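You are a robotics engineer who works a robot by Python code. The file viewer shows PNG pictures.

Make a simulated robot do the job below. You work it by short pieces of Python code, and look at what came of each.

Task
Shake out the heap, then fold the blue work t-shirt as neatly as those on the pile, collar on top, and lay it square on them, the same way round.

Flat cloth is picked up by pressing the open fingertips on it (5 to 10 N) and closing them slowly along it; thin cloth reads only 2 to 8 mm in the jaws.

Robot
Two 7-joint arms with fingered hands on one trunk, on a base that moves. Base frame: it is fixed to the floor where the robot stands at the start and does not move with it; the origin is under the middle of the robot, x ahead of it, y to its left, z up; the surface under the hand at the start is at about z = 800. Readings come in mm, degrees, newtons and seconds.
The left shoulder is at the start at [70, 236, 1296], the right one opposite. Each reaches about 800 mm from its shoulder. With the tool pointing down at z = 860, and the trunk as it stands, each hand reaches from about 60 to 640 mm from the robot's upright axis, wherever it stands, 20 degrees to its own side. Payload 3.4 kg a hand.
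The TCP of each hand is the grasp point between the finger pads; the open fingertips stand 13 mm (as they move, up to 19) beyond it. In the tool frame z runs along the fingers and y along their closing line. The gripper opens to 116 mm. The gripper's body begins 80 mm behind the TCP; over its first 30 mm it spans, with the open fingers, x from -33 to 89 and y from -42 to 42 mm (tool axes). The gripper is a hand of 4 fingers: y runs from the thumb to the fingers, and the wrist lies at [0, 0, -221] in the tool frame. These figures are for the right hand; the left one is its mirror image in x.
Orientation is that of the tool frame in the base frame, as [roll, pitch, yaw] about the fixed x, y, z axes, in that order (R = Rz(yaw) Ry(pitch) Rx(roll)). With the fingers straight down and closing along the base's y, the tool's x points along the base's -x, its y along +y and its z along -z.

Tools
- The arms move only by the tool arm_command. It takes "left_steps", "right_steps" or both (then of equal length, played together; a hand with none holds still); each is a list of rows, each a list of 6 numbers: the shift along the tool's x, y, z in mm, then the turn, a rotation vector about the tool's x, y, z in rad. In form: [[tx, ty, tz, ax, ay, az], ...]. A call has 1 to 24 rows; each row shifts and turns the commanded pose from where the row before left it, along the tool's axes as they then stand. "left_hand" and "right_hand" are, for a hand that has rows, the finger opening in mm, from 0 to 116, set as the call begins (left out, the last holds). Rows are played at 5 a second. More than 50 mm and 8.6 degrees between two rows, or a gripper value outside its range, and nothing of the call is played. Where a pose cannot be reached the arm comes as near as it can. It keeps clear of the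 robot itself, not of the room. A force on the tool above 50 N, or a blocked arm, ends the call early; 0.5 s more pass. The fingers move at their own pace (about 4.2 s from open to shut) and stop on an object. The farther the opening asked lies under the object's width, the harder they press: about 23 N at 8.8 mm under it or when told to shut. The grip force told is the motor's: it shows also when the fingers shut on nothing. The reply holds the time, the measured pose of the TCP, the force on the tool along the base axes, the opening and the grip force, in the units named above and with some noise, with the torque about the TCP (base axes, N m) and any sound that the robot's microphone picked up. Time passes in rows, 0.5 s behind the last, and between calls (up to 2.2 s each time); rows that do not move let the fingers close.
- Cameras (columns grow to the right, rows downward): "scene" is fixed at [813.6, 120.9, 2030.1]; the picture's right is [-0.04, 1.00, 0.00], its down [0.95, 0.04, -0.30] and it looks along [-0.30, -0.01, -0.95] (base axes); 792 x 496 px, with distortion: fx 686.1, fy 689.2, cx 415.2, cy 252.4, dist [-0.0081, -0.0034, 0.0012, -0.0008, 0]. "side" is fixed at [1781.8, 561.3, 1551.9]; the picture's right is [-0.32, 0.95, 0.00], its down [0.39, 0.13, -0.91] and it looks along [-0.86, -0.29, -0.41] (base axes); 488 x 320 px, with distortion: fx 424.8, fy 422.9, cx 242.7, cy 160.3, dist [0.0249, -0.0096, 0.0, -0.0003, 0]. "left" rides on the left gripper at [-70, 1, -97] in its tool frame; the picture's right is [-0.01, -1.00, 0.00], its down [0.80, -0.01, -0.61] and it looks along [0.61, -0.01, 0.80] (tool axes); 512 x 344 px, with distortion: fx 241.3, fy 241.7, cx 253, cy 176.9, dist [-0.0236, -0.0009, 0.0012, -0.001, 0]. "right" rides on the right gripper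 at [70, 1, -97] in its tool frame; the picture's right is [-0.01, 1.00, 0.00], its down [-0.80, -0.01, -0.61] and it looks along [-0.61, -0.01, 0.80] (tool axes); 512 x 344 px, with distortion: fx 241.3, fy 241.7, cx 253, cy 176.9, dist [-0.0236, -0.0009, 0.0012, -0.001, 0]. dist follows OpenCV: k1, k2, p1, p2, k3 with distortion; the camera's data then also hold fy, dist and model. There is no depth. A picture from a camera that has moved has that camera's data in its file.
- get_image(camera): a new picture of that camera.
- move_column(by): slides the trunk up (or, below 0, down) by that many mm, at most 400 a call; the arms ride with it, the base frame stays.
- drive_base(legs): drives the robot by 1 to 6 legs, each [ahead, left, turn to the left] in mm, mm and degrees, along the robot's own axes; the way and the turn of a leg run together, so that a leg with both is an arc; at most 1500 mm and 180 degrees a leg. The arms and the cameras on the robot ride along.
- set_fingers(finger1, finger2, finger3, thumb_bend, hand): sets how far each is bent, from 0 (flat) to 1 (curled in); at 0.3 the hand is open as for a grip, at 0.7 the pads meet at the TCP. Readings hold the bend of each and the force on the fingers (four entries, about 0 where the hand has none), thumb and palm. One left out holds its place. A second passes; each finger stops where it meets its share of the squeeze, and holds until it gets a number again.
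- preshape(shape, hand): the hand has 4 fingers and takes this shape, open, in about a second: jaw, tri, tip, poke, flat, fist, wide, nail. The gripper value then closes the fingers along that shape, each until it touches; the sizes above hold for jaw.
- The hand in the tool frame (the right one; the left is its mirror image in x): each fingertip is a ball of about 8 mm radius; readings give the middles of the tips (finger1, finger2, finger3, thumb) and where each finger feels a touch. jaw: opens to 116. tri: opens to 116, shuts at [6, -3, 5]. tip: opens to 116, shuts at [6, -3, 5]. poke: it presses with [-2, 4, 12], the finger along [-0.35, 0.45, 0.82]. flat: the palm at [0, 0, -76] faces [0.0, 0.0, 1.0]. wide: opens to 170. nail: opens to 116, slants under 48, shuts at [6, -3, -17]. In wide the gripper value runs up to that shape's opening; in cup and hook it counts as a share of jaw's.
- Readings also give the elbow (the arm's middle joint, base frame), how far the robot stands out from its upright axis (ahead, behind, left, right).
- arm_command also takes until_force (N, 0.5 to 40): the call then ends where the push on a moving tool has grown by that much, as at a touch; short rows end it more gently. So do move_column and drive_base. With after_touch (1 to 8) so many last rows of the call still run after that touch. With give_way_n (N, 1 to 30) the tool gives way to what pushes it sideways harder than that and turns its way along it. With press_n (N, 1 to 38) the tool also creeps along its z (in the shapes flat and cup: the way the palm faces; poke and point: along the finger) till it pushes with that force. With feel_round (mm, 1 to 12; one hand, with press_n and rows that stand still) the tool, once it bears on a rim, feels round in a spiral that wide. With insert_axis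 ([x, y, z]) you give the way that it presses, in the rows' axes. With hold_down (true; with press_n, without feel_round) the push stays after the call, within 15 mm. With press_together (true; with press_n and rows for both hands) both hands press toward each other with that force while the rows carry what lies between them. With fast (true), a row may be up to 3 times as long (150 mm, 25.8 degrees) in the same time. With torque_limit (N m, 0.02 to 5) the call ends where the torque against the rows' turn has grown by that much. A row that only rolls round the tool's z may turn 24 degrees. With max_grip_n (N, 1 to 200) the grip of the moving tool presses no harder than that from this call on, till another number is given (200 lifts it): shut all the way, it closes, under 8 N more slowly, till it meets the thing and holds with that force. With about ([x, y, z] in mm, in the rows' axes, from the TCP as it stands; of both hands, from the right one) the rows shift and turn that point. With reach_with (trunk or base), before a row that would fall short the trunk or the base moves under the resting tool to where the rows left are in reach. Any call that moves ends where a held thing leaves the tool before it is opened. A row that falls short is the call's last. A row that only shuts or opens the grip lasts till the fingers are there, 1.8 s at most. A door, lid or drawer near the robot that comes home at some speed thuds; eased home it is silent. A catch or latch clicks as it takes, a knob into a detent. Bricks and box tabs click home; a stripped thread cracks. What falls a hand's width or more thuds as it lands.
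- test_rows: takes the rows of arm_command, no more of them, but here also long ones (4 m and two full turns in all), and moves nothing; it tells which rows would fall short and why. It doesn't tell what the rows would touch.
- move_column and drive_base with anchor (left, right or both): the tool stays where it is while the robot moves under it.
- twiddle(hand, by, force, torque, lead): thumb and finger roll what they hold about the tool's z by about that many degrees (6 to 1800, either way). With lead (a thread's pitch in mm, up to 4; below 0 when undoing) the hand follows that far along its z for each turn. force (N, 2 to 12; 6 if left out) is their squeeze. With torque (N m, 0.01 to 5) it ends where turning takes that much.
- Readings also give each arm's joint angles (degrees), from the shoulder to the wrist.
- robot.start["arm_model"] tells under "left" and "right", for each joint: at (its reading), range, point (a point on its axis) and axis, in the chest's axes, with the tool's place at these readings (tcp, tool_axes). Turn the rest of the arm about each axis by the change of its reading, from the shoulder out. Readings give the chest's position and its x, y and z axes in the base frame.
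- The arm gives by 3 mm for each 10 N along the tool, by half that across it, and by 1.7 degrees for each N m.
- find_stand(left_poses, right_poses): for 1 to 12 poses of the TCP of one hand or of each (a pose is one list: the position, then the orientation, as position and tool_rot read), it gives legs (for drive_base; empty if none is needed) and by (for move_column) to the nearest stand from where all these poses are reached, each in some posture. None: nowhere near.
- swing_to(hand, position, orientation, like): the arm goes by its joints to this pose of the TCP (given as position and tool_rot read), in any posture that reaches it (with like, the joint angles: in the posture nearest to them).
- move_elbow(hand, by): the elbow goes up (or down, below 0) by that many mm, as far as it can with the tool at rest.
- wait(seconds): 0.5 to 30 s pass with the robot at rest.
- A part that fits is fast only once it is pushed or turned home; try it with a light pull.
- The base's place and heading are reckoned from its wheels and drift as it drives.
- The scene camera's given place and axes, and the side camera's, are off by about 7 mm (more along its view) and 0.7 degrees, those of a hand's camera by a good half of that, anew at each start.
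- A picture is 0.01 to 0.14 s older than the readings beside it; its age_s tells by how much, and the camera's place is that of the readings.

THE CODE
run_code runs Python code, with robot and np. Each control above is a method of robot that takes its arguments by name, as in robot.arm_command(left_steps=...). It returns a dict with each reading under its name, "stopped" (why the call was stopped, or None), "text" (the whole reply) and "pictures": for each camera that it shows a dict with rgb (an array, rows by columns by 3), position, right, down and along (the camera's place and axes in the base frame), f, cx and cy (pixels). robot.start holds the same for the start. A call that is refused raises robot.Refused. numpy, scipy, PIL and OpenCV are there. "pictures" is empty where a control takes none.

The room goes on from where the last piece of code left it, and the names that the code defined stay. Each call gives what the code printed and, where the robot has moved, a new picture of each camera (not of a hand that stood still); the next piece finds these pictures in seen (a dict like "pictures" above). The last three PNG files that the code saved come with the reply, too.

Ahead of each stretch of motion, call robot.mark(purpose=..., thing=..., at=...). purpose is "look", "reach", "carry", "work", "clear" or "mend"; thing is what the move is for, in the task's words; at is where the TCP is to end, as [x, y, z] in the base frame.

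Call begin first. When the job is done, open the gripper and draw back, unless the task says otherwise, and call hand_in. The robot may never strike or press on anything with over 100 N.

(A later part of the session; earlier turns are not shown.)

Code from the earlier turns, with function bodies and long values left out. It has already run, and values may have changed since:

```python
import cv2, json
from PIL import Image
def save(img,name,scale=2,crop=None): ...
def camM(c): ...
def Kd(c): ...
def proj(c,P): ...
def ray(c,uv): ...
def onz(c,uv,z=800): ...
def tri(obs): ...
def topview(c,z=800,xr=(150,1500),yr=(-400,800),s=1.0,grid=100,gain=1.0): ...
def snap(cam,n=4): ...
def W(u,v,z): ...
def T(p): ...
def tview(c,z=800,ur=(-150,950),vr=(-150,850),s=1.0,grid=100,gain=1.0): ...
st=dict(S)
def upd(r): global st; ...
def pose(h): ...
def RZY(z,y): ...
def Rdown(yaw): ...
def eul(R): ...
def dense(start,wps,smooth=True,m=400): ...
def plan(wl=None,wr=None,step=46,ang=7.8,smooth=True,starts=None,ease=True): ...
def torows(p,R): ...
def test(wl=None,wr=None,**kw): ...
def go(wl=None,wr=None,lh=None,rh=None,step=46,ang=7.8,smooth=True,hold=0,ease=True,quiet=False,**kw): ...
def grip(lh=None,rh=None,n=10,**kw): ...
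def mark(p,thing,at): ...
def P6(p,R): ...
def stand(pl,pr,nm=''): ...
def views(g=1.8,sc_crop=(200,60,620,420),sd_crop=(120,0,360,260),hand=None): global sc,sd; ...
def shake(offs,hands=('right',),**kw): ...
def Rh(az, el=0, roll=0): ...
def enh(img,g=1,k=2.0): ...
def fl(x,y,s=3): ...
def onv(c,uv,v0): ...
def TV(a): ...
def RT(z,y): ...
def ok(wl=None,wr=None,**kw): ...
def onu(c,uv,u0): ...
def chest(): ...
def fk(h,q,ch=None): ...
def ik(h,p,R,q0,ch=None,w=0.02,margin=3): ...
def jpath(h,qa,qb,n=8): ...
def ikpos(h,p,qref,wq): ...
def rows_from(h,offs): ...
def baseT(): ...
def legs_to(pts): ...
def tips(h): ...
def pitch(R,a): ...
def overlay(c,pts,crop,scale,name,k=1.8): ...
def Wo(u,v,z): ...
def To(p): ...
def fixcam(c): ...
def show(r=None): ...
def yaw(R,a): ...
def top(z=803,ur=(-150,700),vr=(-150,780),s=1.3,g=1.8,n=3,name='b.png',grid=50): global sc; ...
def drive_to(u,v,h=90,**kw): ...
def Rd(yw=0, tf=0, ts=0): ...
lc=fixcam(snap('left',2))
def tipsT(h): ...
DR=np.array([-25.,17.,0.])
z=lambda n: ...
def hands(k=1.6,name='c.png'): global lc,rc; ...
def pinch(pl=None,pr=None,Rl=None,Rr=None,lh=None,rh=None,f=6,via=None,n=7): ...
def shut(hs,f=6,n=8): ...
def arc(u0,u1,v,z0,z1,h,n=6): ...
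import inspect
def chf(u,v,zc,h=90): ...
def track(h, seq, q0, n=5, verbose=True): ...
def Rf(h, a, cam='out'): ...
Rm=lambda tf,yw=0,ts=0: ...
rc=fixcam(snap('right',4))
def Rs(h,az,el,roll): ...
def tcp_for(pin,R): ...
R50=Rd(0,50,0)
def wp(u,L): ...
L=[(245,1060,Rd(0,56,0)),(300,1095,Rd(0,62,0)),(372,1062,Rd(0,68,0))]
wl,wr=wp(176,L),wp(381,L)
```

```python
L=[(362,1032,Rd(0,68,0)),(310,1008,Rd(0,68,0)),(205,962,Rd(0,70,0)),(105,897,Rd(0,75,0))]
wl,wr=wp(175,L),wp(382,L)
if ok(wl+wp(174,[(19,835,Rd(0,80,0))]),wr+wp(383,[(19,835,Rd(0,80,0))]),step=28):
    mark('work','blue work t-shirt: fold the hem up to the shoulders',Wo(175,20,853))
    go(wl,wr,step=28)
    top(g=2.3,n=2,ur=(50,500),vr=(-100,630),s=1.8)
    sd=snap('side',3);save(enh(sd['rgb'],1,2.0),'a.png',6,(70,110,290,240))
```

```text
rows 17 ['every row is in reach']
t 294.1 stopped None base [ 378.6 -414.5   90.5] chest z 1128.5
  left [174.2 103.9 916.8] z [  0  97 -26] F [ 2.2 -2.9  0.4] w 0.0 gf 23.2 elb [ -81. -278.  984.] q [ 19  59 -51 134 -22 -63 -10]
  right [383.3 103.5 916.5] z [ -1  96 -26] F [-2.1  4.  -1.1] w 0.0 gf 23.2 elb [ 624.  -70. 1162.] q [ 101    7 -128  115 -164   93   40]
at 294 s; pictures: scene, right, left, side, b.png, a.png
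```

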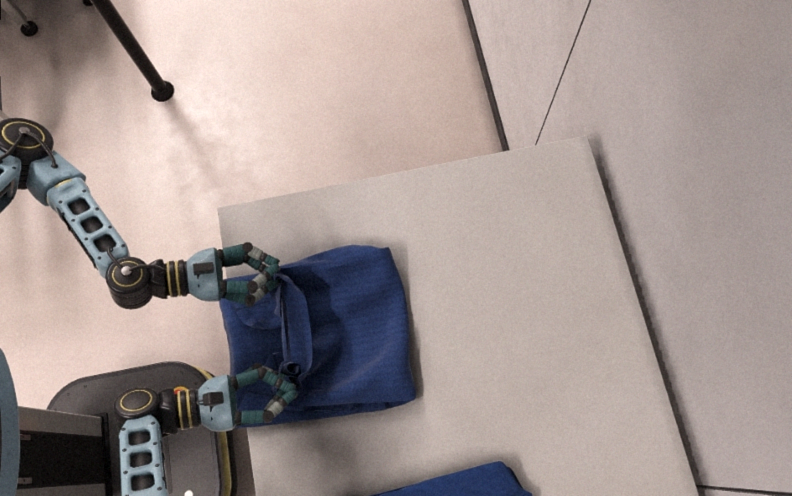

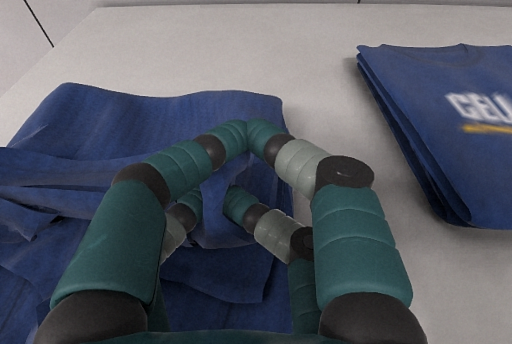

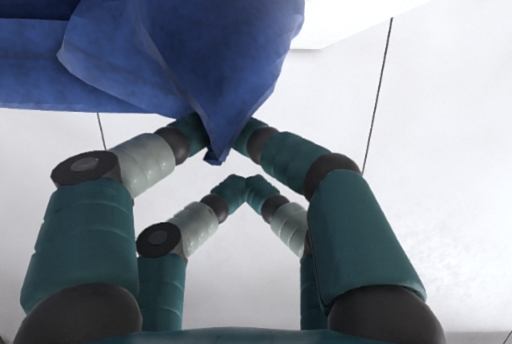

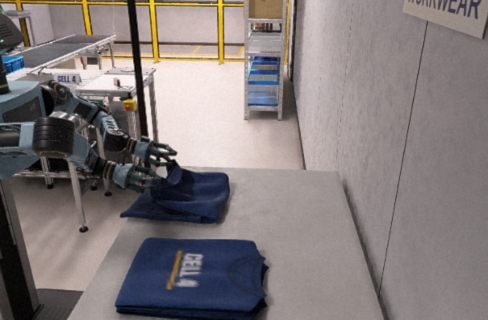

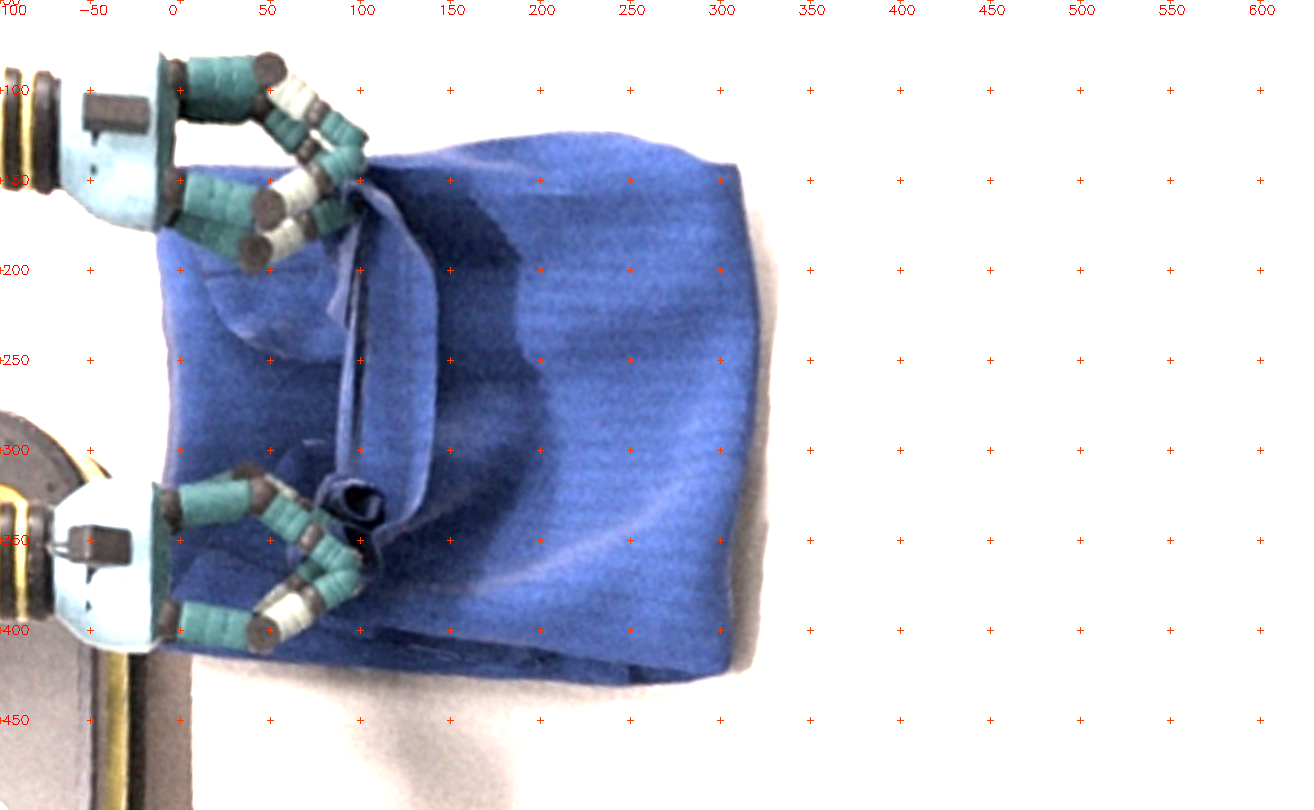

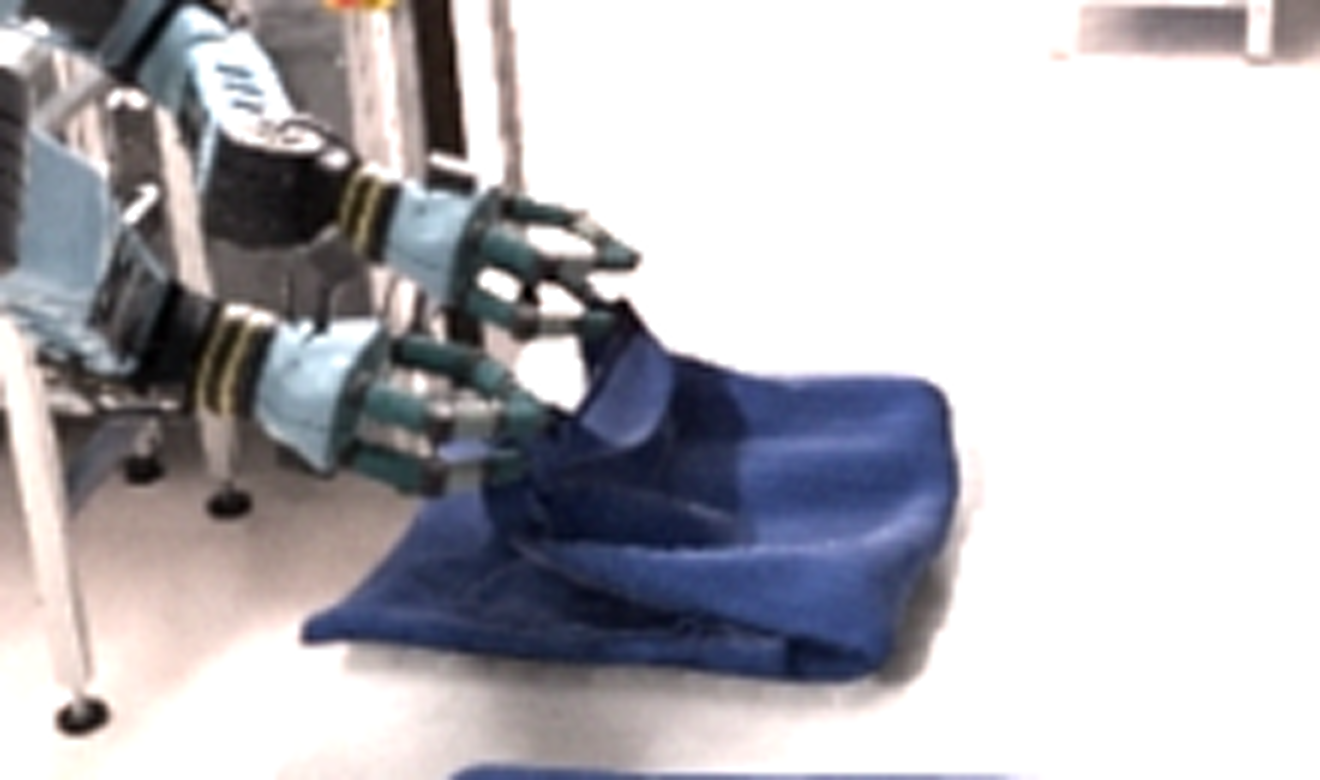

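```python
L=[(55,862,Rd(0,78,0)),(12,836,Rd(0,80,0))]
wl,wr=wp(174,L),wp(383,L)
if ok(wl,wr,step=22):
    go(wl,wr,step=22)
    top(g=2.3,n=2,ur=(50,500),vr=(-150,400),s=2.2)
    sd=snap('side',3);save(enh(sd['rgb'],1,2.0),'a.png',7,(70,140,250,240))
```

```text
rows 7 ['every row is in reach']
t 296.1 stopped None base [ 378.6 -414.5   90.5] chest z 1128.0
  left [173.3   9.6 855.9] z [  0  98 -17] F [ 1.8 -3.   1.7] w 0.0 gf 22.6 elb [ -91. -331.  984.] q [  1  64 -60 136 -56 -67   9]
  right [382.8  10.7 855.6] z [  0  99 -17] F [-2.   4.3 -0.4] w 0.0 gf 23.3 elb [ 534.  -80. 1126.] q [  94  -13 -141  116 -159  112   61]
at 297 s; pictures: scene, right, left, side, b.png, a.png
```

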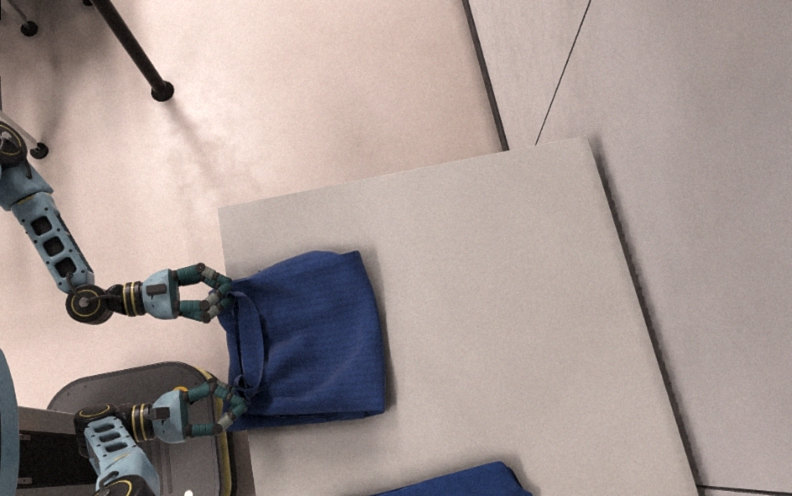

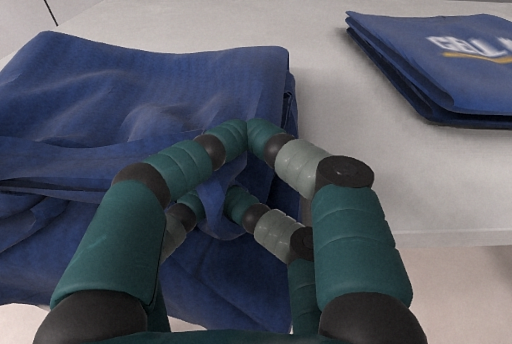

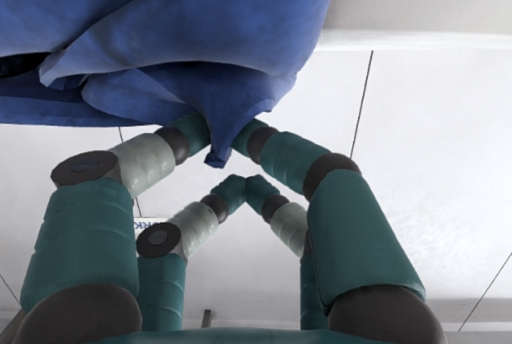

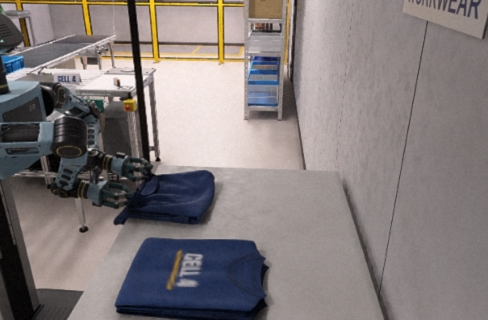

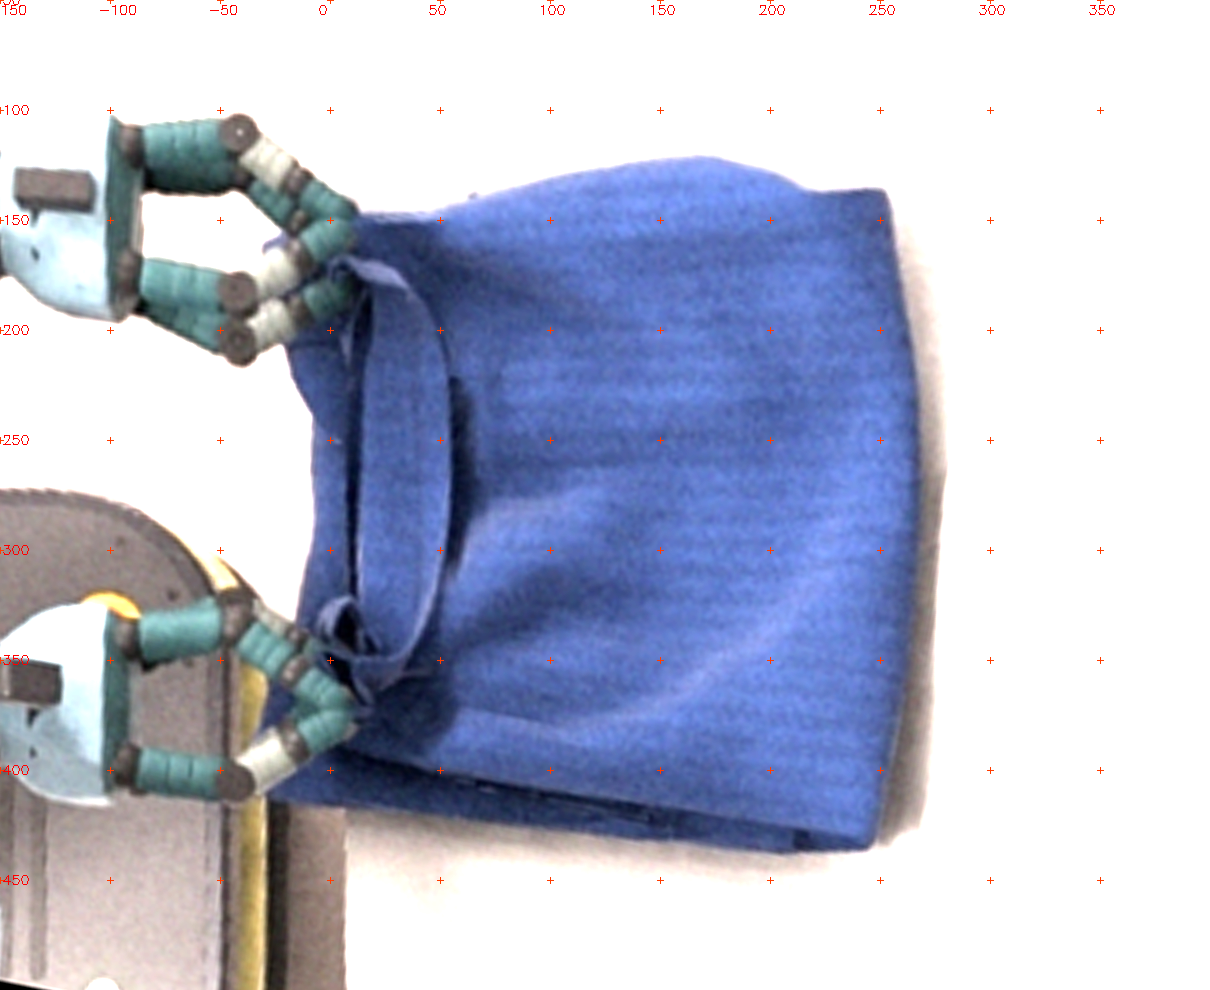

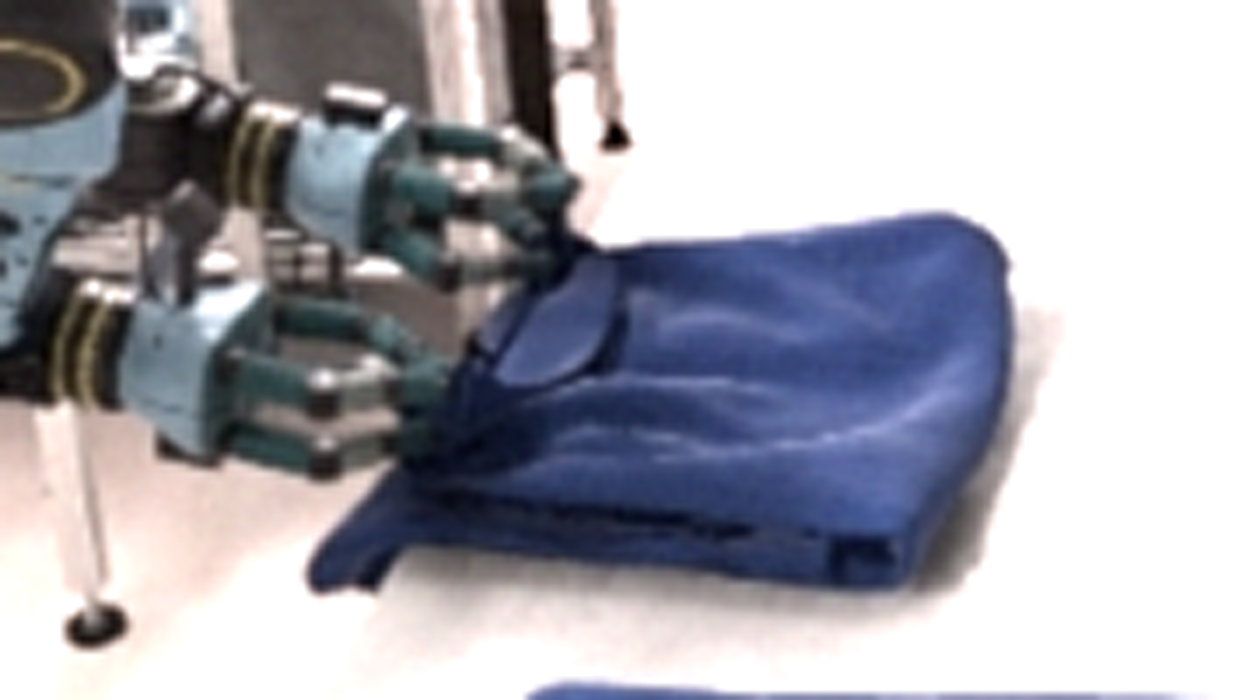

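```python
mark('clear','blue work t-shirt: hem corners',Wo(174,-60,856))
grip(lh=40,rh=40,n=6)
drive_to(378.6,-484,90.5)
top(g=2.3,n=2,ur=(50,500),vr=(-150,400),s=2.2)
sd=snap('side',3);save(enh(sd['rgb'],1,2.0),'a.png',7,(70,140,250,240))
hands()
```

```text
t 299.0 stopped None base [ 378.6 -414.5   90.5] chest z 1128.0
  left [173.4   9.4 855.8] z [  0  98 -17] F [ 1.6 -3.5  1.3] w 39.2 gf 0.0 elb [ -91. -331.  984.] q [  1  64 -60 136 -56 -67   9]
  right [382.8  10.4 855.6] z [  0  98 -17] F [-1.9  4.  -0.5] w 40.3 gf 0.0 elb [ 534.  -80. 1126.] q [  94  -13 -141  116 -159  112   61]
t 300.1 stopped None base [ 381.4 -490.1   90. ] chest z 1128.0
  left [172.9 -69.4 859.1] z [  0  99 -17] F [ 2.3 -4.5  0.8] w 39.2 gf 0.1 elb [ -91. -402.  984.] q [  1  63 -60 136 -56 -67   9]
  right [382.7 -68.6 859.1] z [  0  99 -16] F [-2.1  3.  -0.8] w 40.3 gf 0.1 elb [ 534. -152. 1125.] q [  94  -13 -141  116 -159  112   61]
at 301 s; pictures: scene, right, left, side, b.png, a.png, c.png
```

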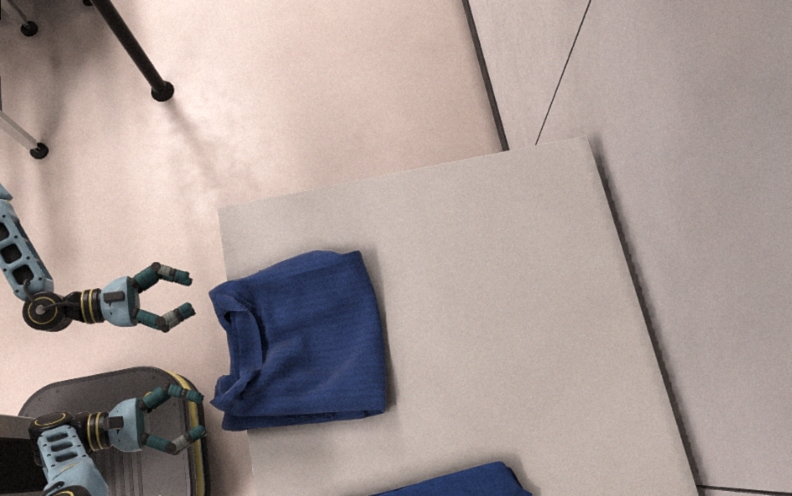

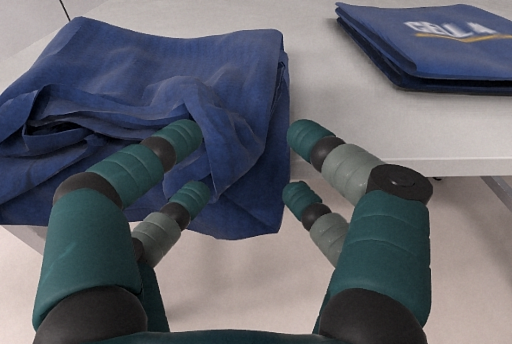

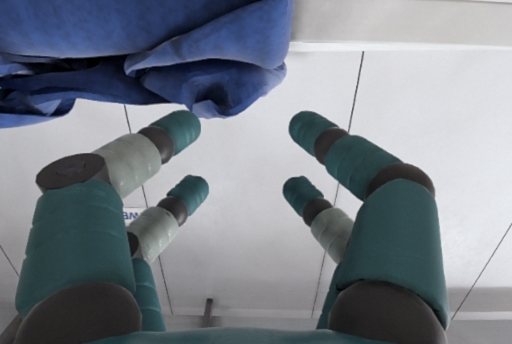

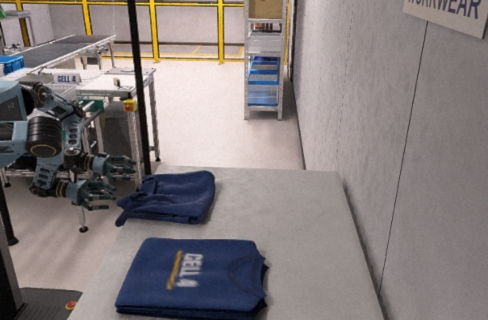

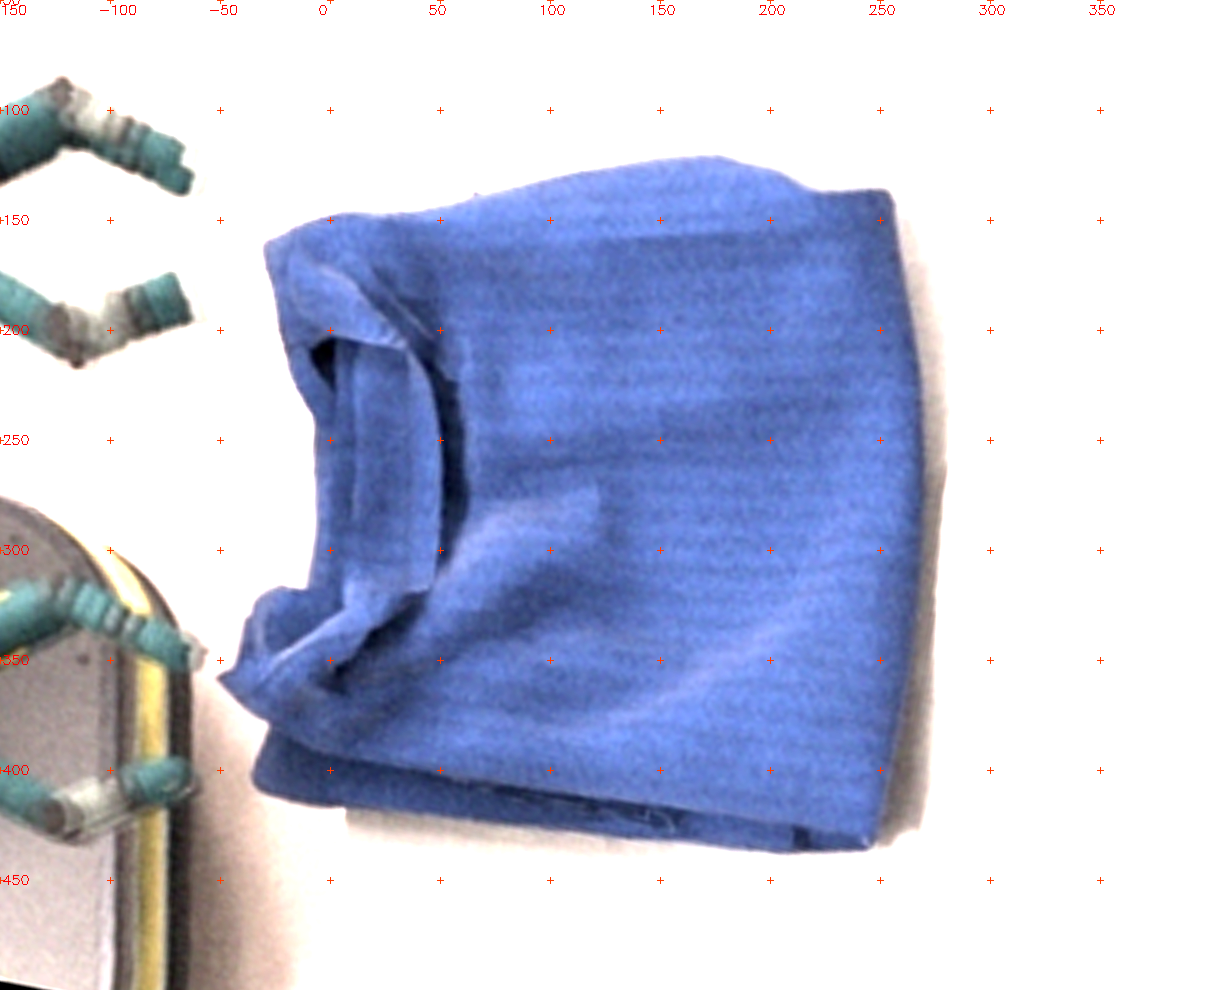

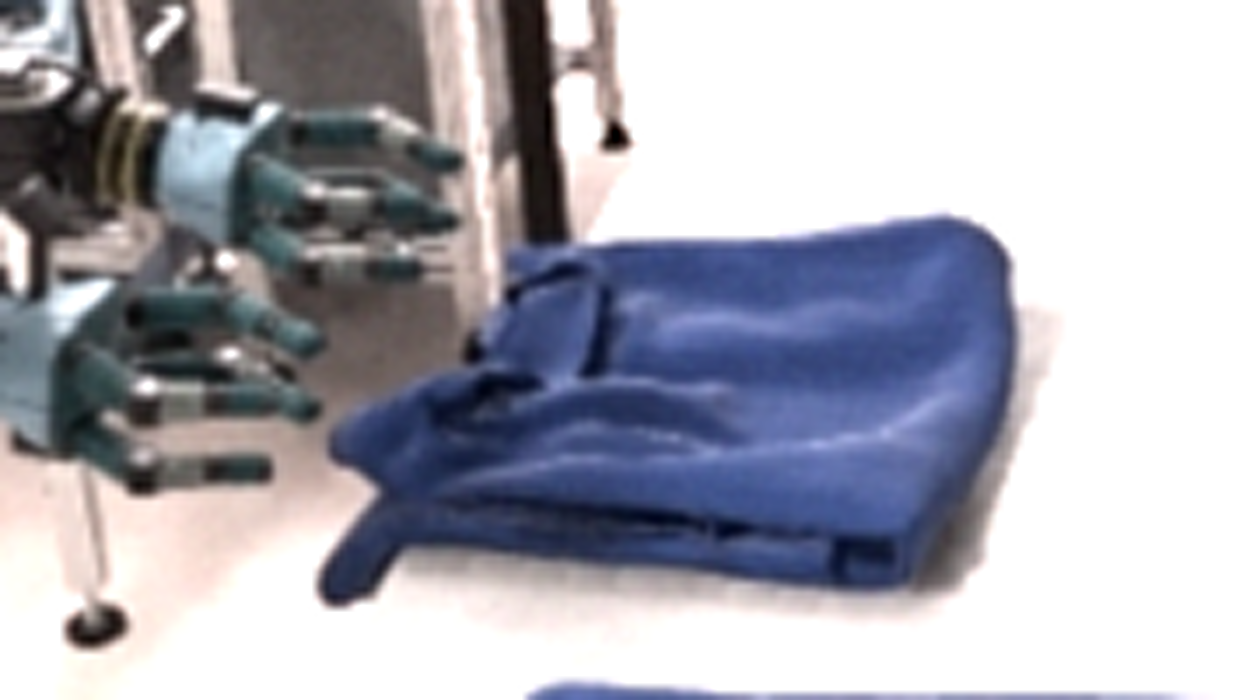

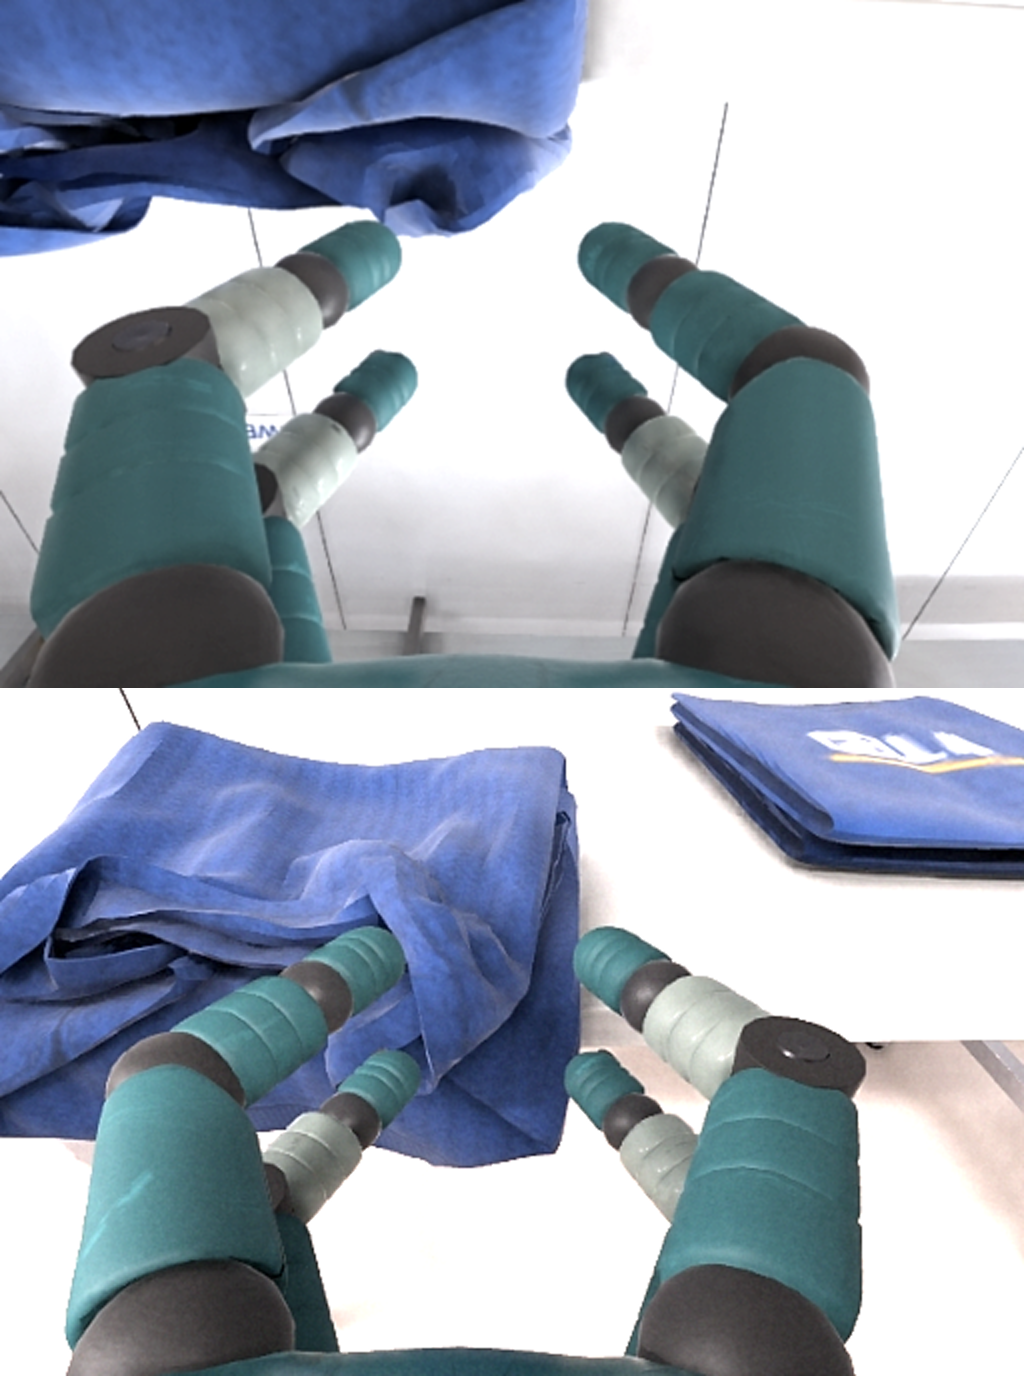

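```python
sc=snap('scene',5);sd=snap('side',5)
def tips(h):
    p,R=pose(h);return p+TV(DR)+R.apply(np.array(st[h+'_fingertips']))
def draw(c,P,crop,scale,k=1.8):
    im=enh(c['rgb'],1,k)[crop[1]:crop[3],crop[0]:crop[2]]
    im=cv2.resize(im,None,fx=scale,fy=scale,interpolation=cv2.INTER_CUBIC)
    for uv in proj(c,np.array(P)):
        cv2.circle(im,(int((uv[0]+.5-crop[0])*scale),int((uv[1]+.5-crop[1])*scale)),4,(255,0,0),1)
    return im
P=np.vstack([tips('left'),tips('right')])
Image.fromarray(draw(sc,P,(130,250,290,470),5)).save('a.png')
Image.fromarray(draw(sd,P,(70,150,170,240),11)).save('b.png')
def scuv(u,v): return proj(sc,np.array([W(u,v,803)]))[0]
for nm,obs in (('R shoulder',[(sc,scuv(408,-34)),(sd,(117.1,225.2)),(rc,(279,232))]),('R hem',[(sc,scuv(358,-51)),(sd,(117.0,202.5)),(rc,(216,201))])):
    p,e=tri([(c,np.array([uv],float)) for c,uv in obs]);print(nm,T(p),np.round(e,1))
print('table edge by right cam',[T(p) for p in onz(rc,np.array([(300,176),(440,176),(505,176)],float),800)])
print('table edge by left cam',[T(p) for p in onz(lc,np.array([(310,43),(400,46),(500,50)],float),800)])
```

```text
R shoulder [404.4 -45.9 761.5] [1.5 4.  2.7]
R hem [360.  -53.3 819.8] [6.6 5.9 1.6]
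table edge by right cam [array([419.3, -15.5, 800. ]), array([532.1, -16.4, 800. ]), array([586.8, -16.8, 800. ])]
table edge by left cam [array([155.1, -79.7, 800. ]), array([120.4, -71.7, 800. ]), array([ 80. , -69.7, 800. ])]
at 301 s; pictures: a.png, b.png
```

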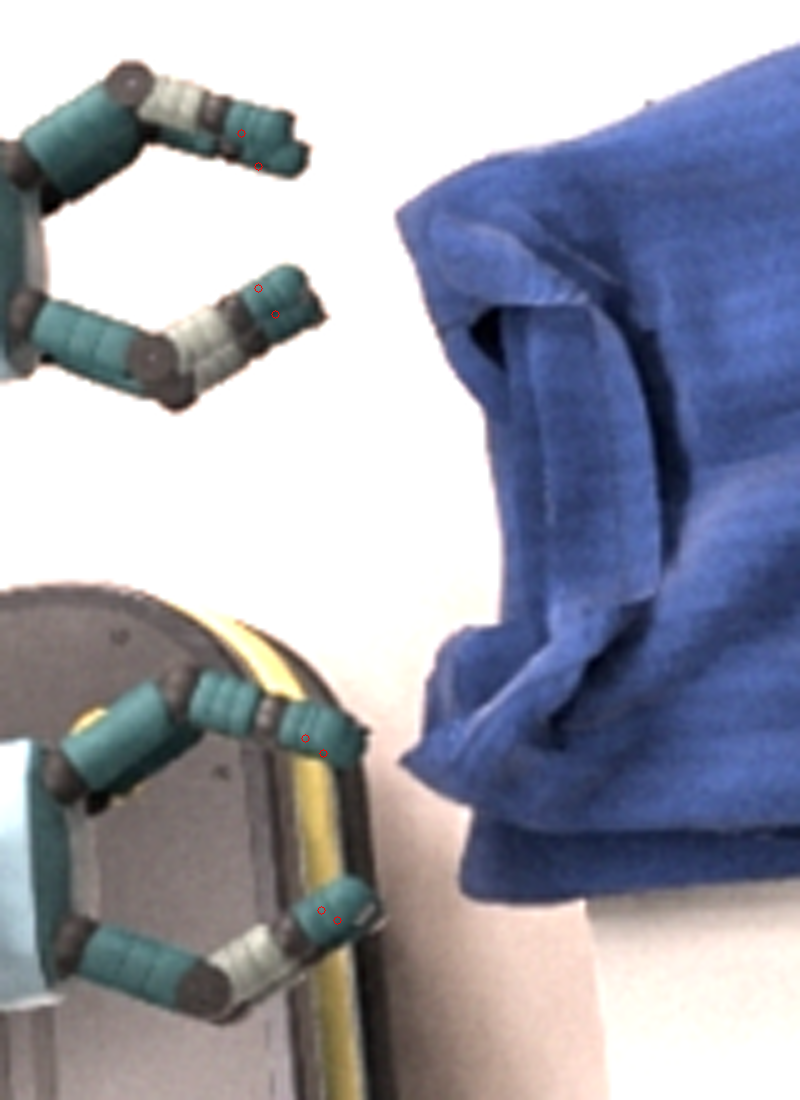

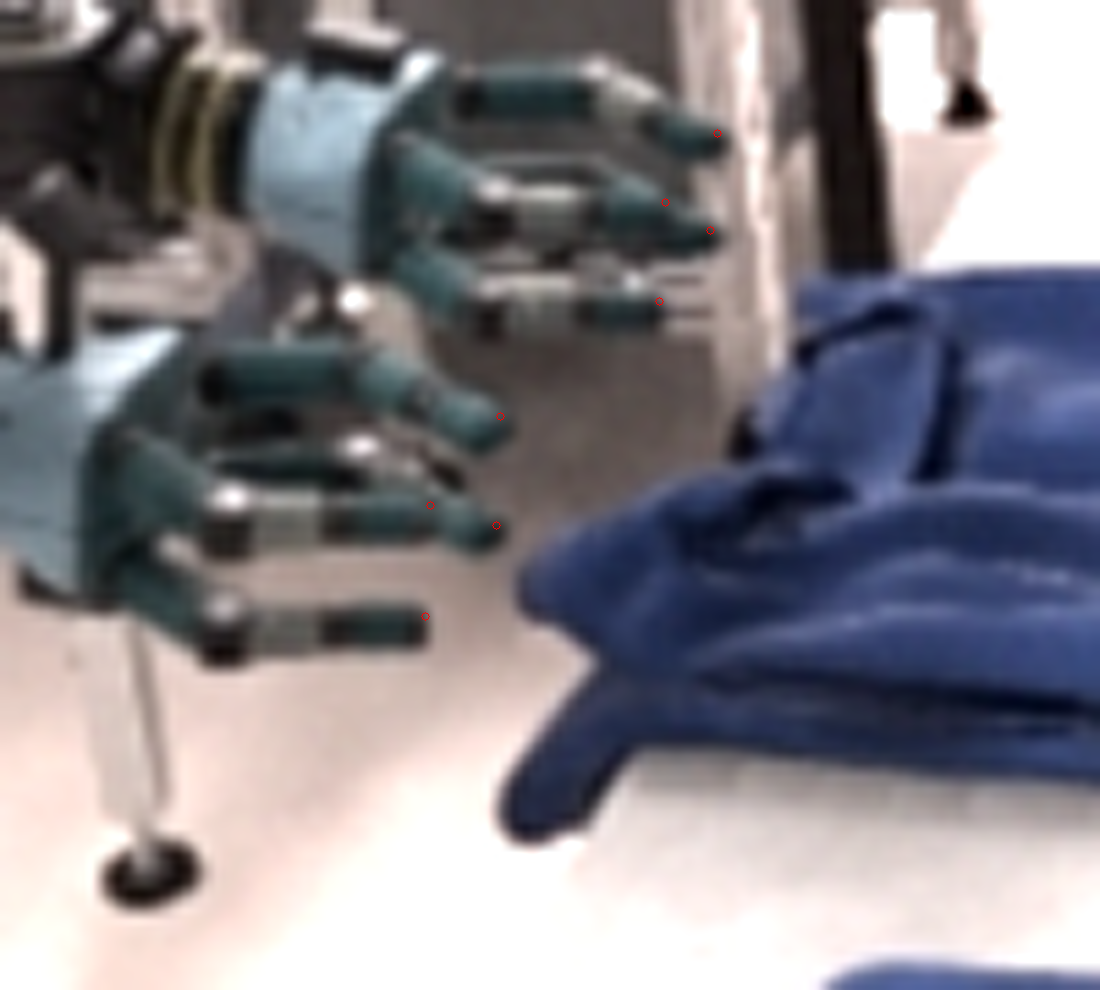

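```python
rc=fixcam(snap('right',5));lc=fixcam(snap('left',5))
save(enh(rc['rgb'],1,1.25),'a.png',2.5)
save(enh(lc['rgb'],1,1.0)[::-1,::-1],'b.png',2.5)
g=rc['rgb'].astype(float).mean(2)
print(np.round(g[150:185,470:500].mean(1)))
g=lc['rgb'].astype(float).mean(2)
print(np.round(g[0:60,305:330].mean(1)))
print(T(rc['position']),T(lc['position']))
```

```text
[202. 202. 201. 201. 201. 201. 201. 217. 209. 186. 178. 179. 179. 180.
 180. 180. 181. 181. 181. 181. 181. 181. 181. 181. 184. 158. 102.  97.
 100. 100. 100. 101. 101. 102. 103.]
[195. 195. 196. 196. 197. 197. 197. 196. 197. 196. 196. 195. 195. 195.
 195. 195. 195. 195. 195. 196. 196. 196. 196. 196. 195. 195. 195. 196.
 196. 196. 197. 197. 197. 198. 199. 200. 200. 201. 203. 206. 215. 216.
 215. 246. 249. 248. 248. 248. 248. 249. 247. 241. 234. 234. 235. 236.
 237. 238. 239. 239.]
[ 382.7 -146.1  939.8] [ 174.  -170.2  803.3]
at 301 s; pictures: a.png, b.png
```

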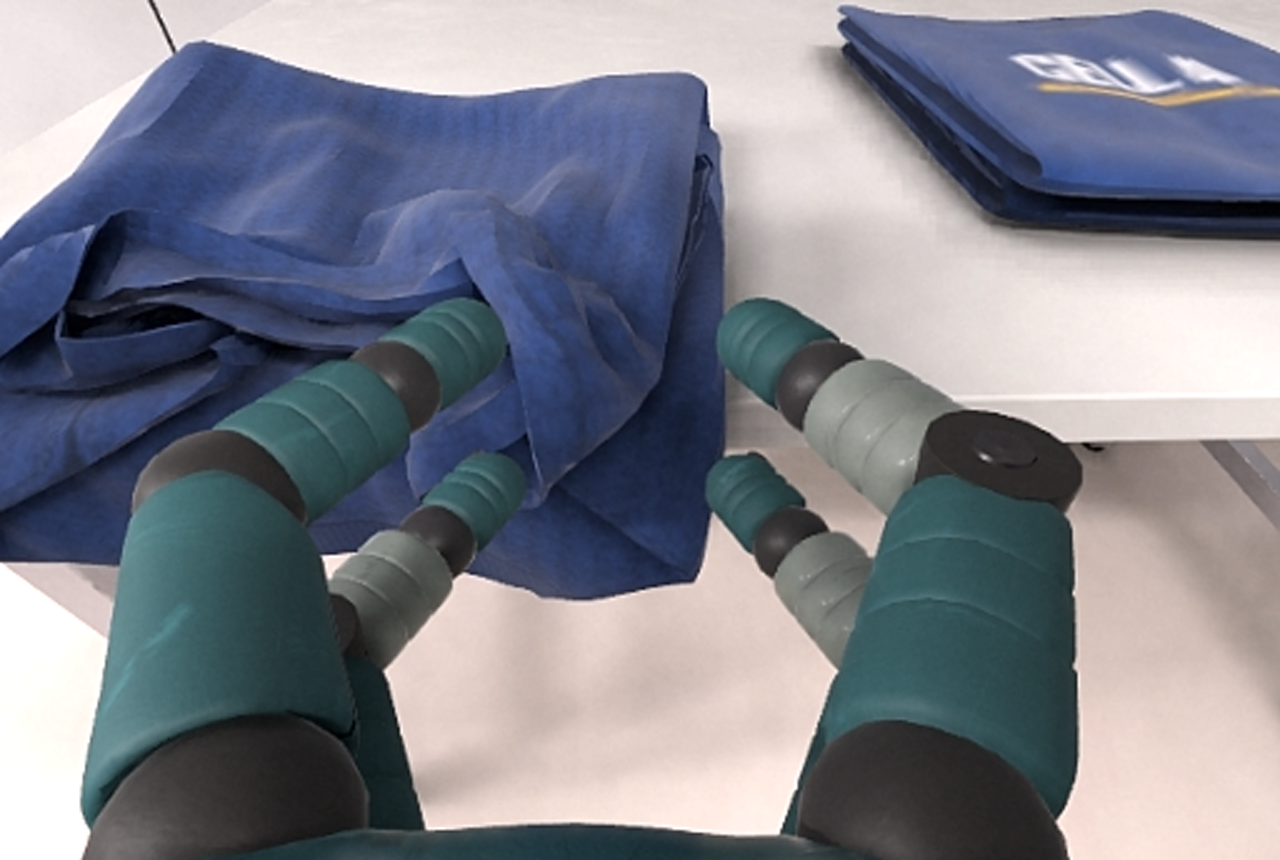

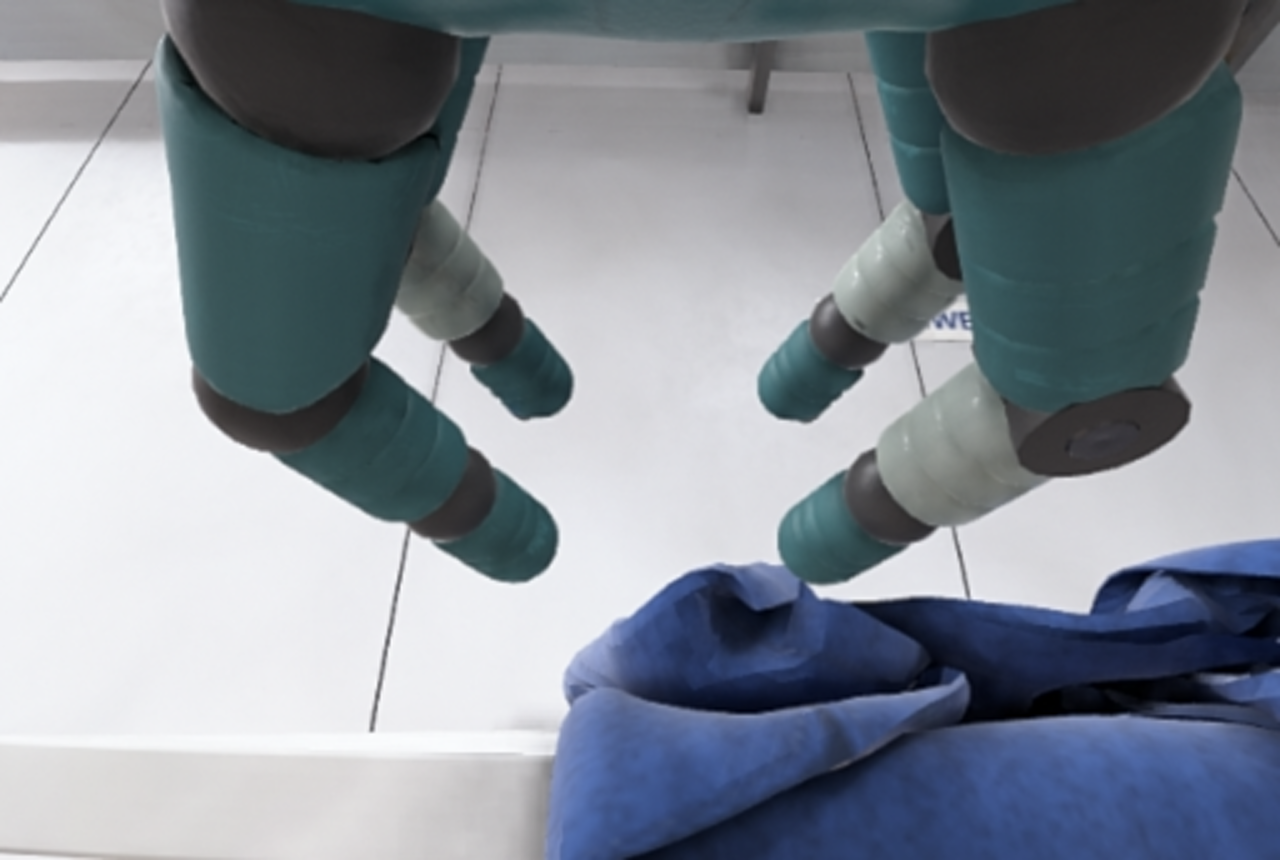

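```python
print('edge',[T(p) for p in onz(rc,np.array([(300,159),(440,158.5),(505,158)],float),800)])
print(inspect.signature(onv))
for vv in (0,):
    print('under edge',[T(p) for p in onv(rc,np.array([(440,176.)]),vv)])
    print('left cam: left side of packet',[T(p) for p in onv(lc,np.array([(290,35.),(293,5),(285,70),(215,117),(126,66)]),-12)])
# pile corners as seen by right cam
print('pile',[T(p) for p in onz(rc,np.array([(413,76),(337,4)],float),835)],[T(p) for p in onz(rc,np.array([(400,89)],float),802)])
print('fold corners',[T(p) for p in onz(rc,np.array([(78,17),(279,30)],float),850)])
print('droop edge, v=-35',[np.round(T(p)) for p in onv(rc,np.array([(279,232),(232,239),(190,230),(140,222),(70,226),(0,224)],float),-35)])
print('droop edge, v=-15',[np.round(T(p)) for p in onv(rc,np.array([(279,232),(232,239),(190,230),(140,222),(70,226),(0,224)],float),-15)])
```

```text
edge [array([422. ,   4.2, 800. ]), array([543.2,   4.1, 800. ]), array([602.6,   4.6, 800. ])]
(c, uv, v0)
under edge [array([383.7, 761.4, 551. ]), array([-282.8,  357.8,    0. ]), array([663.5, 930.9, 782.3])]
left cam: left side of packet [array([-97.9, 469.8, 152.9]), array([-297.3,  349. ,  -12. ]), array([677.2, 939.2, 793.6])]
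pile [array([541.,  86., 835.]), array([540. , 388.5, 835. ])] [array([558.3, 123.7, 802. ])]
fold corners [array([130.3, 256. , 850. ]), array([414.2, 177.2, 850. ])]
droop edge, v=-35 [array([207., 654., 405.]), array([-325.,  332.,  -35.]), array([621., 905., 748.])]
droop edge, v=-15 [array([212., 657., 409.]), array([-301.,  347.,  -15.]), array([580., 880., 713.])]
at 301 s; pictures: none, as the robot has not moved
```

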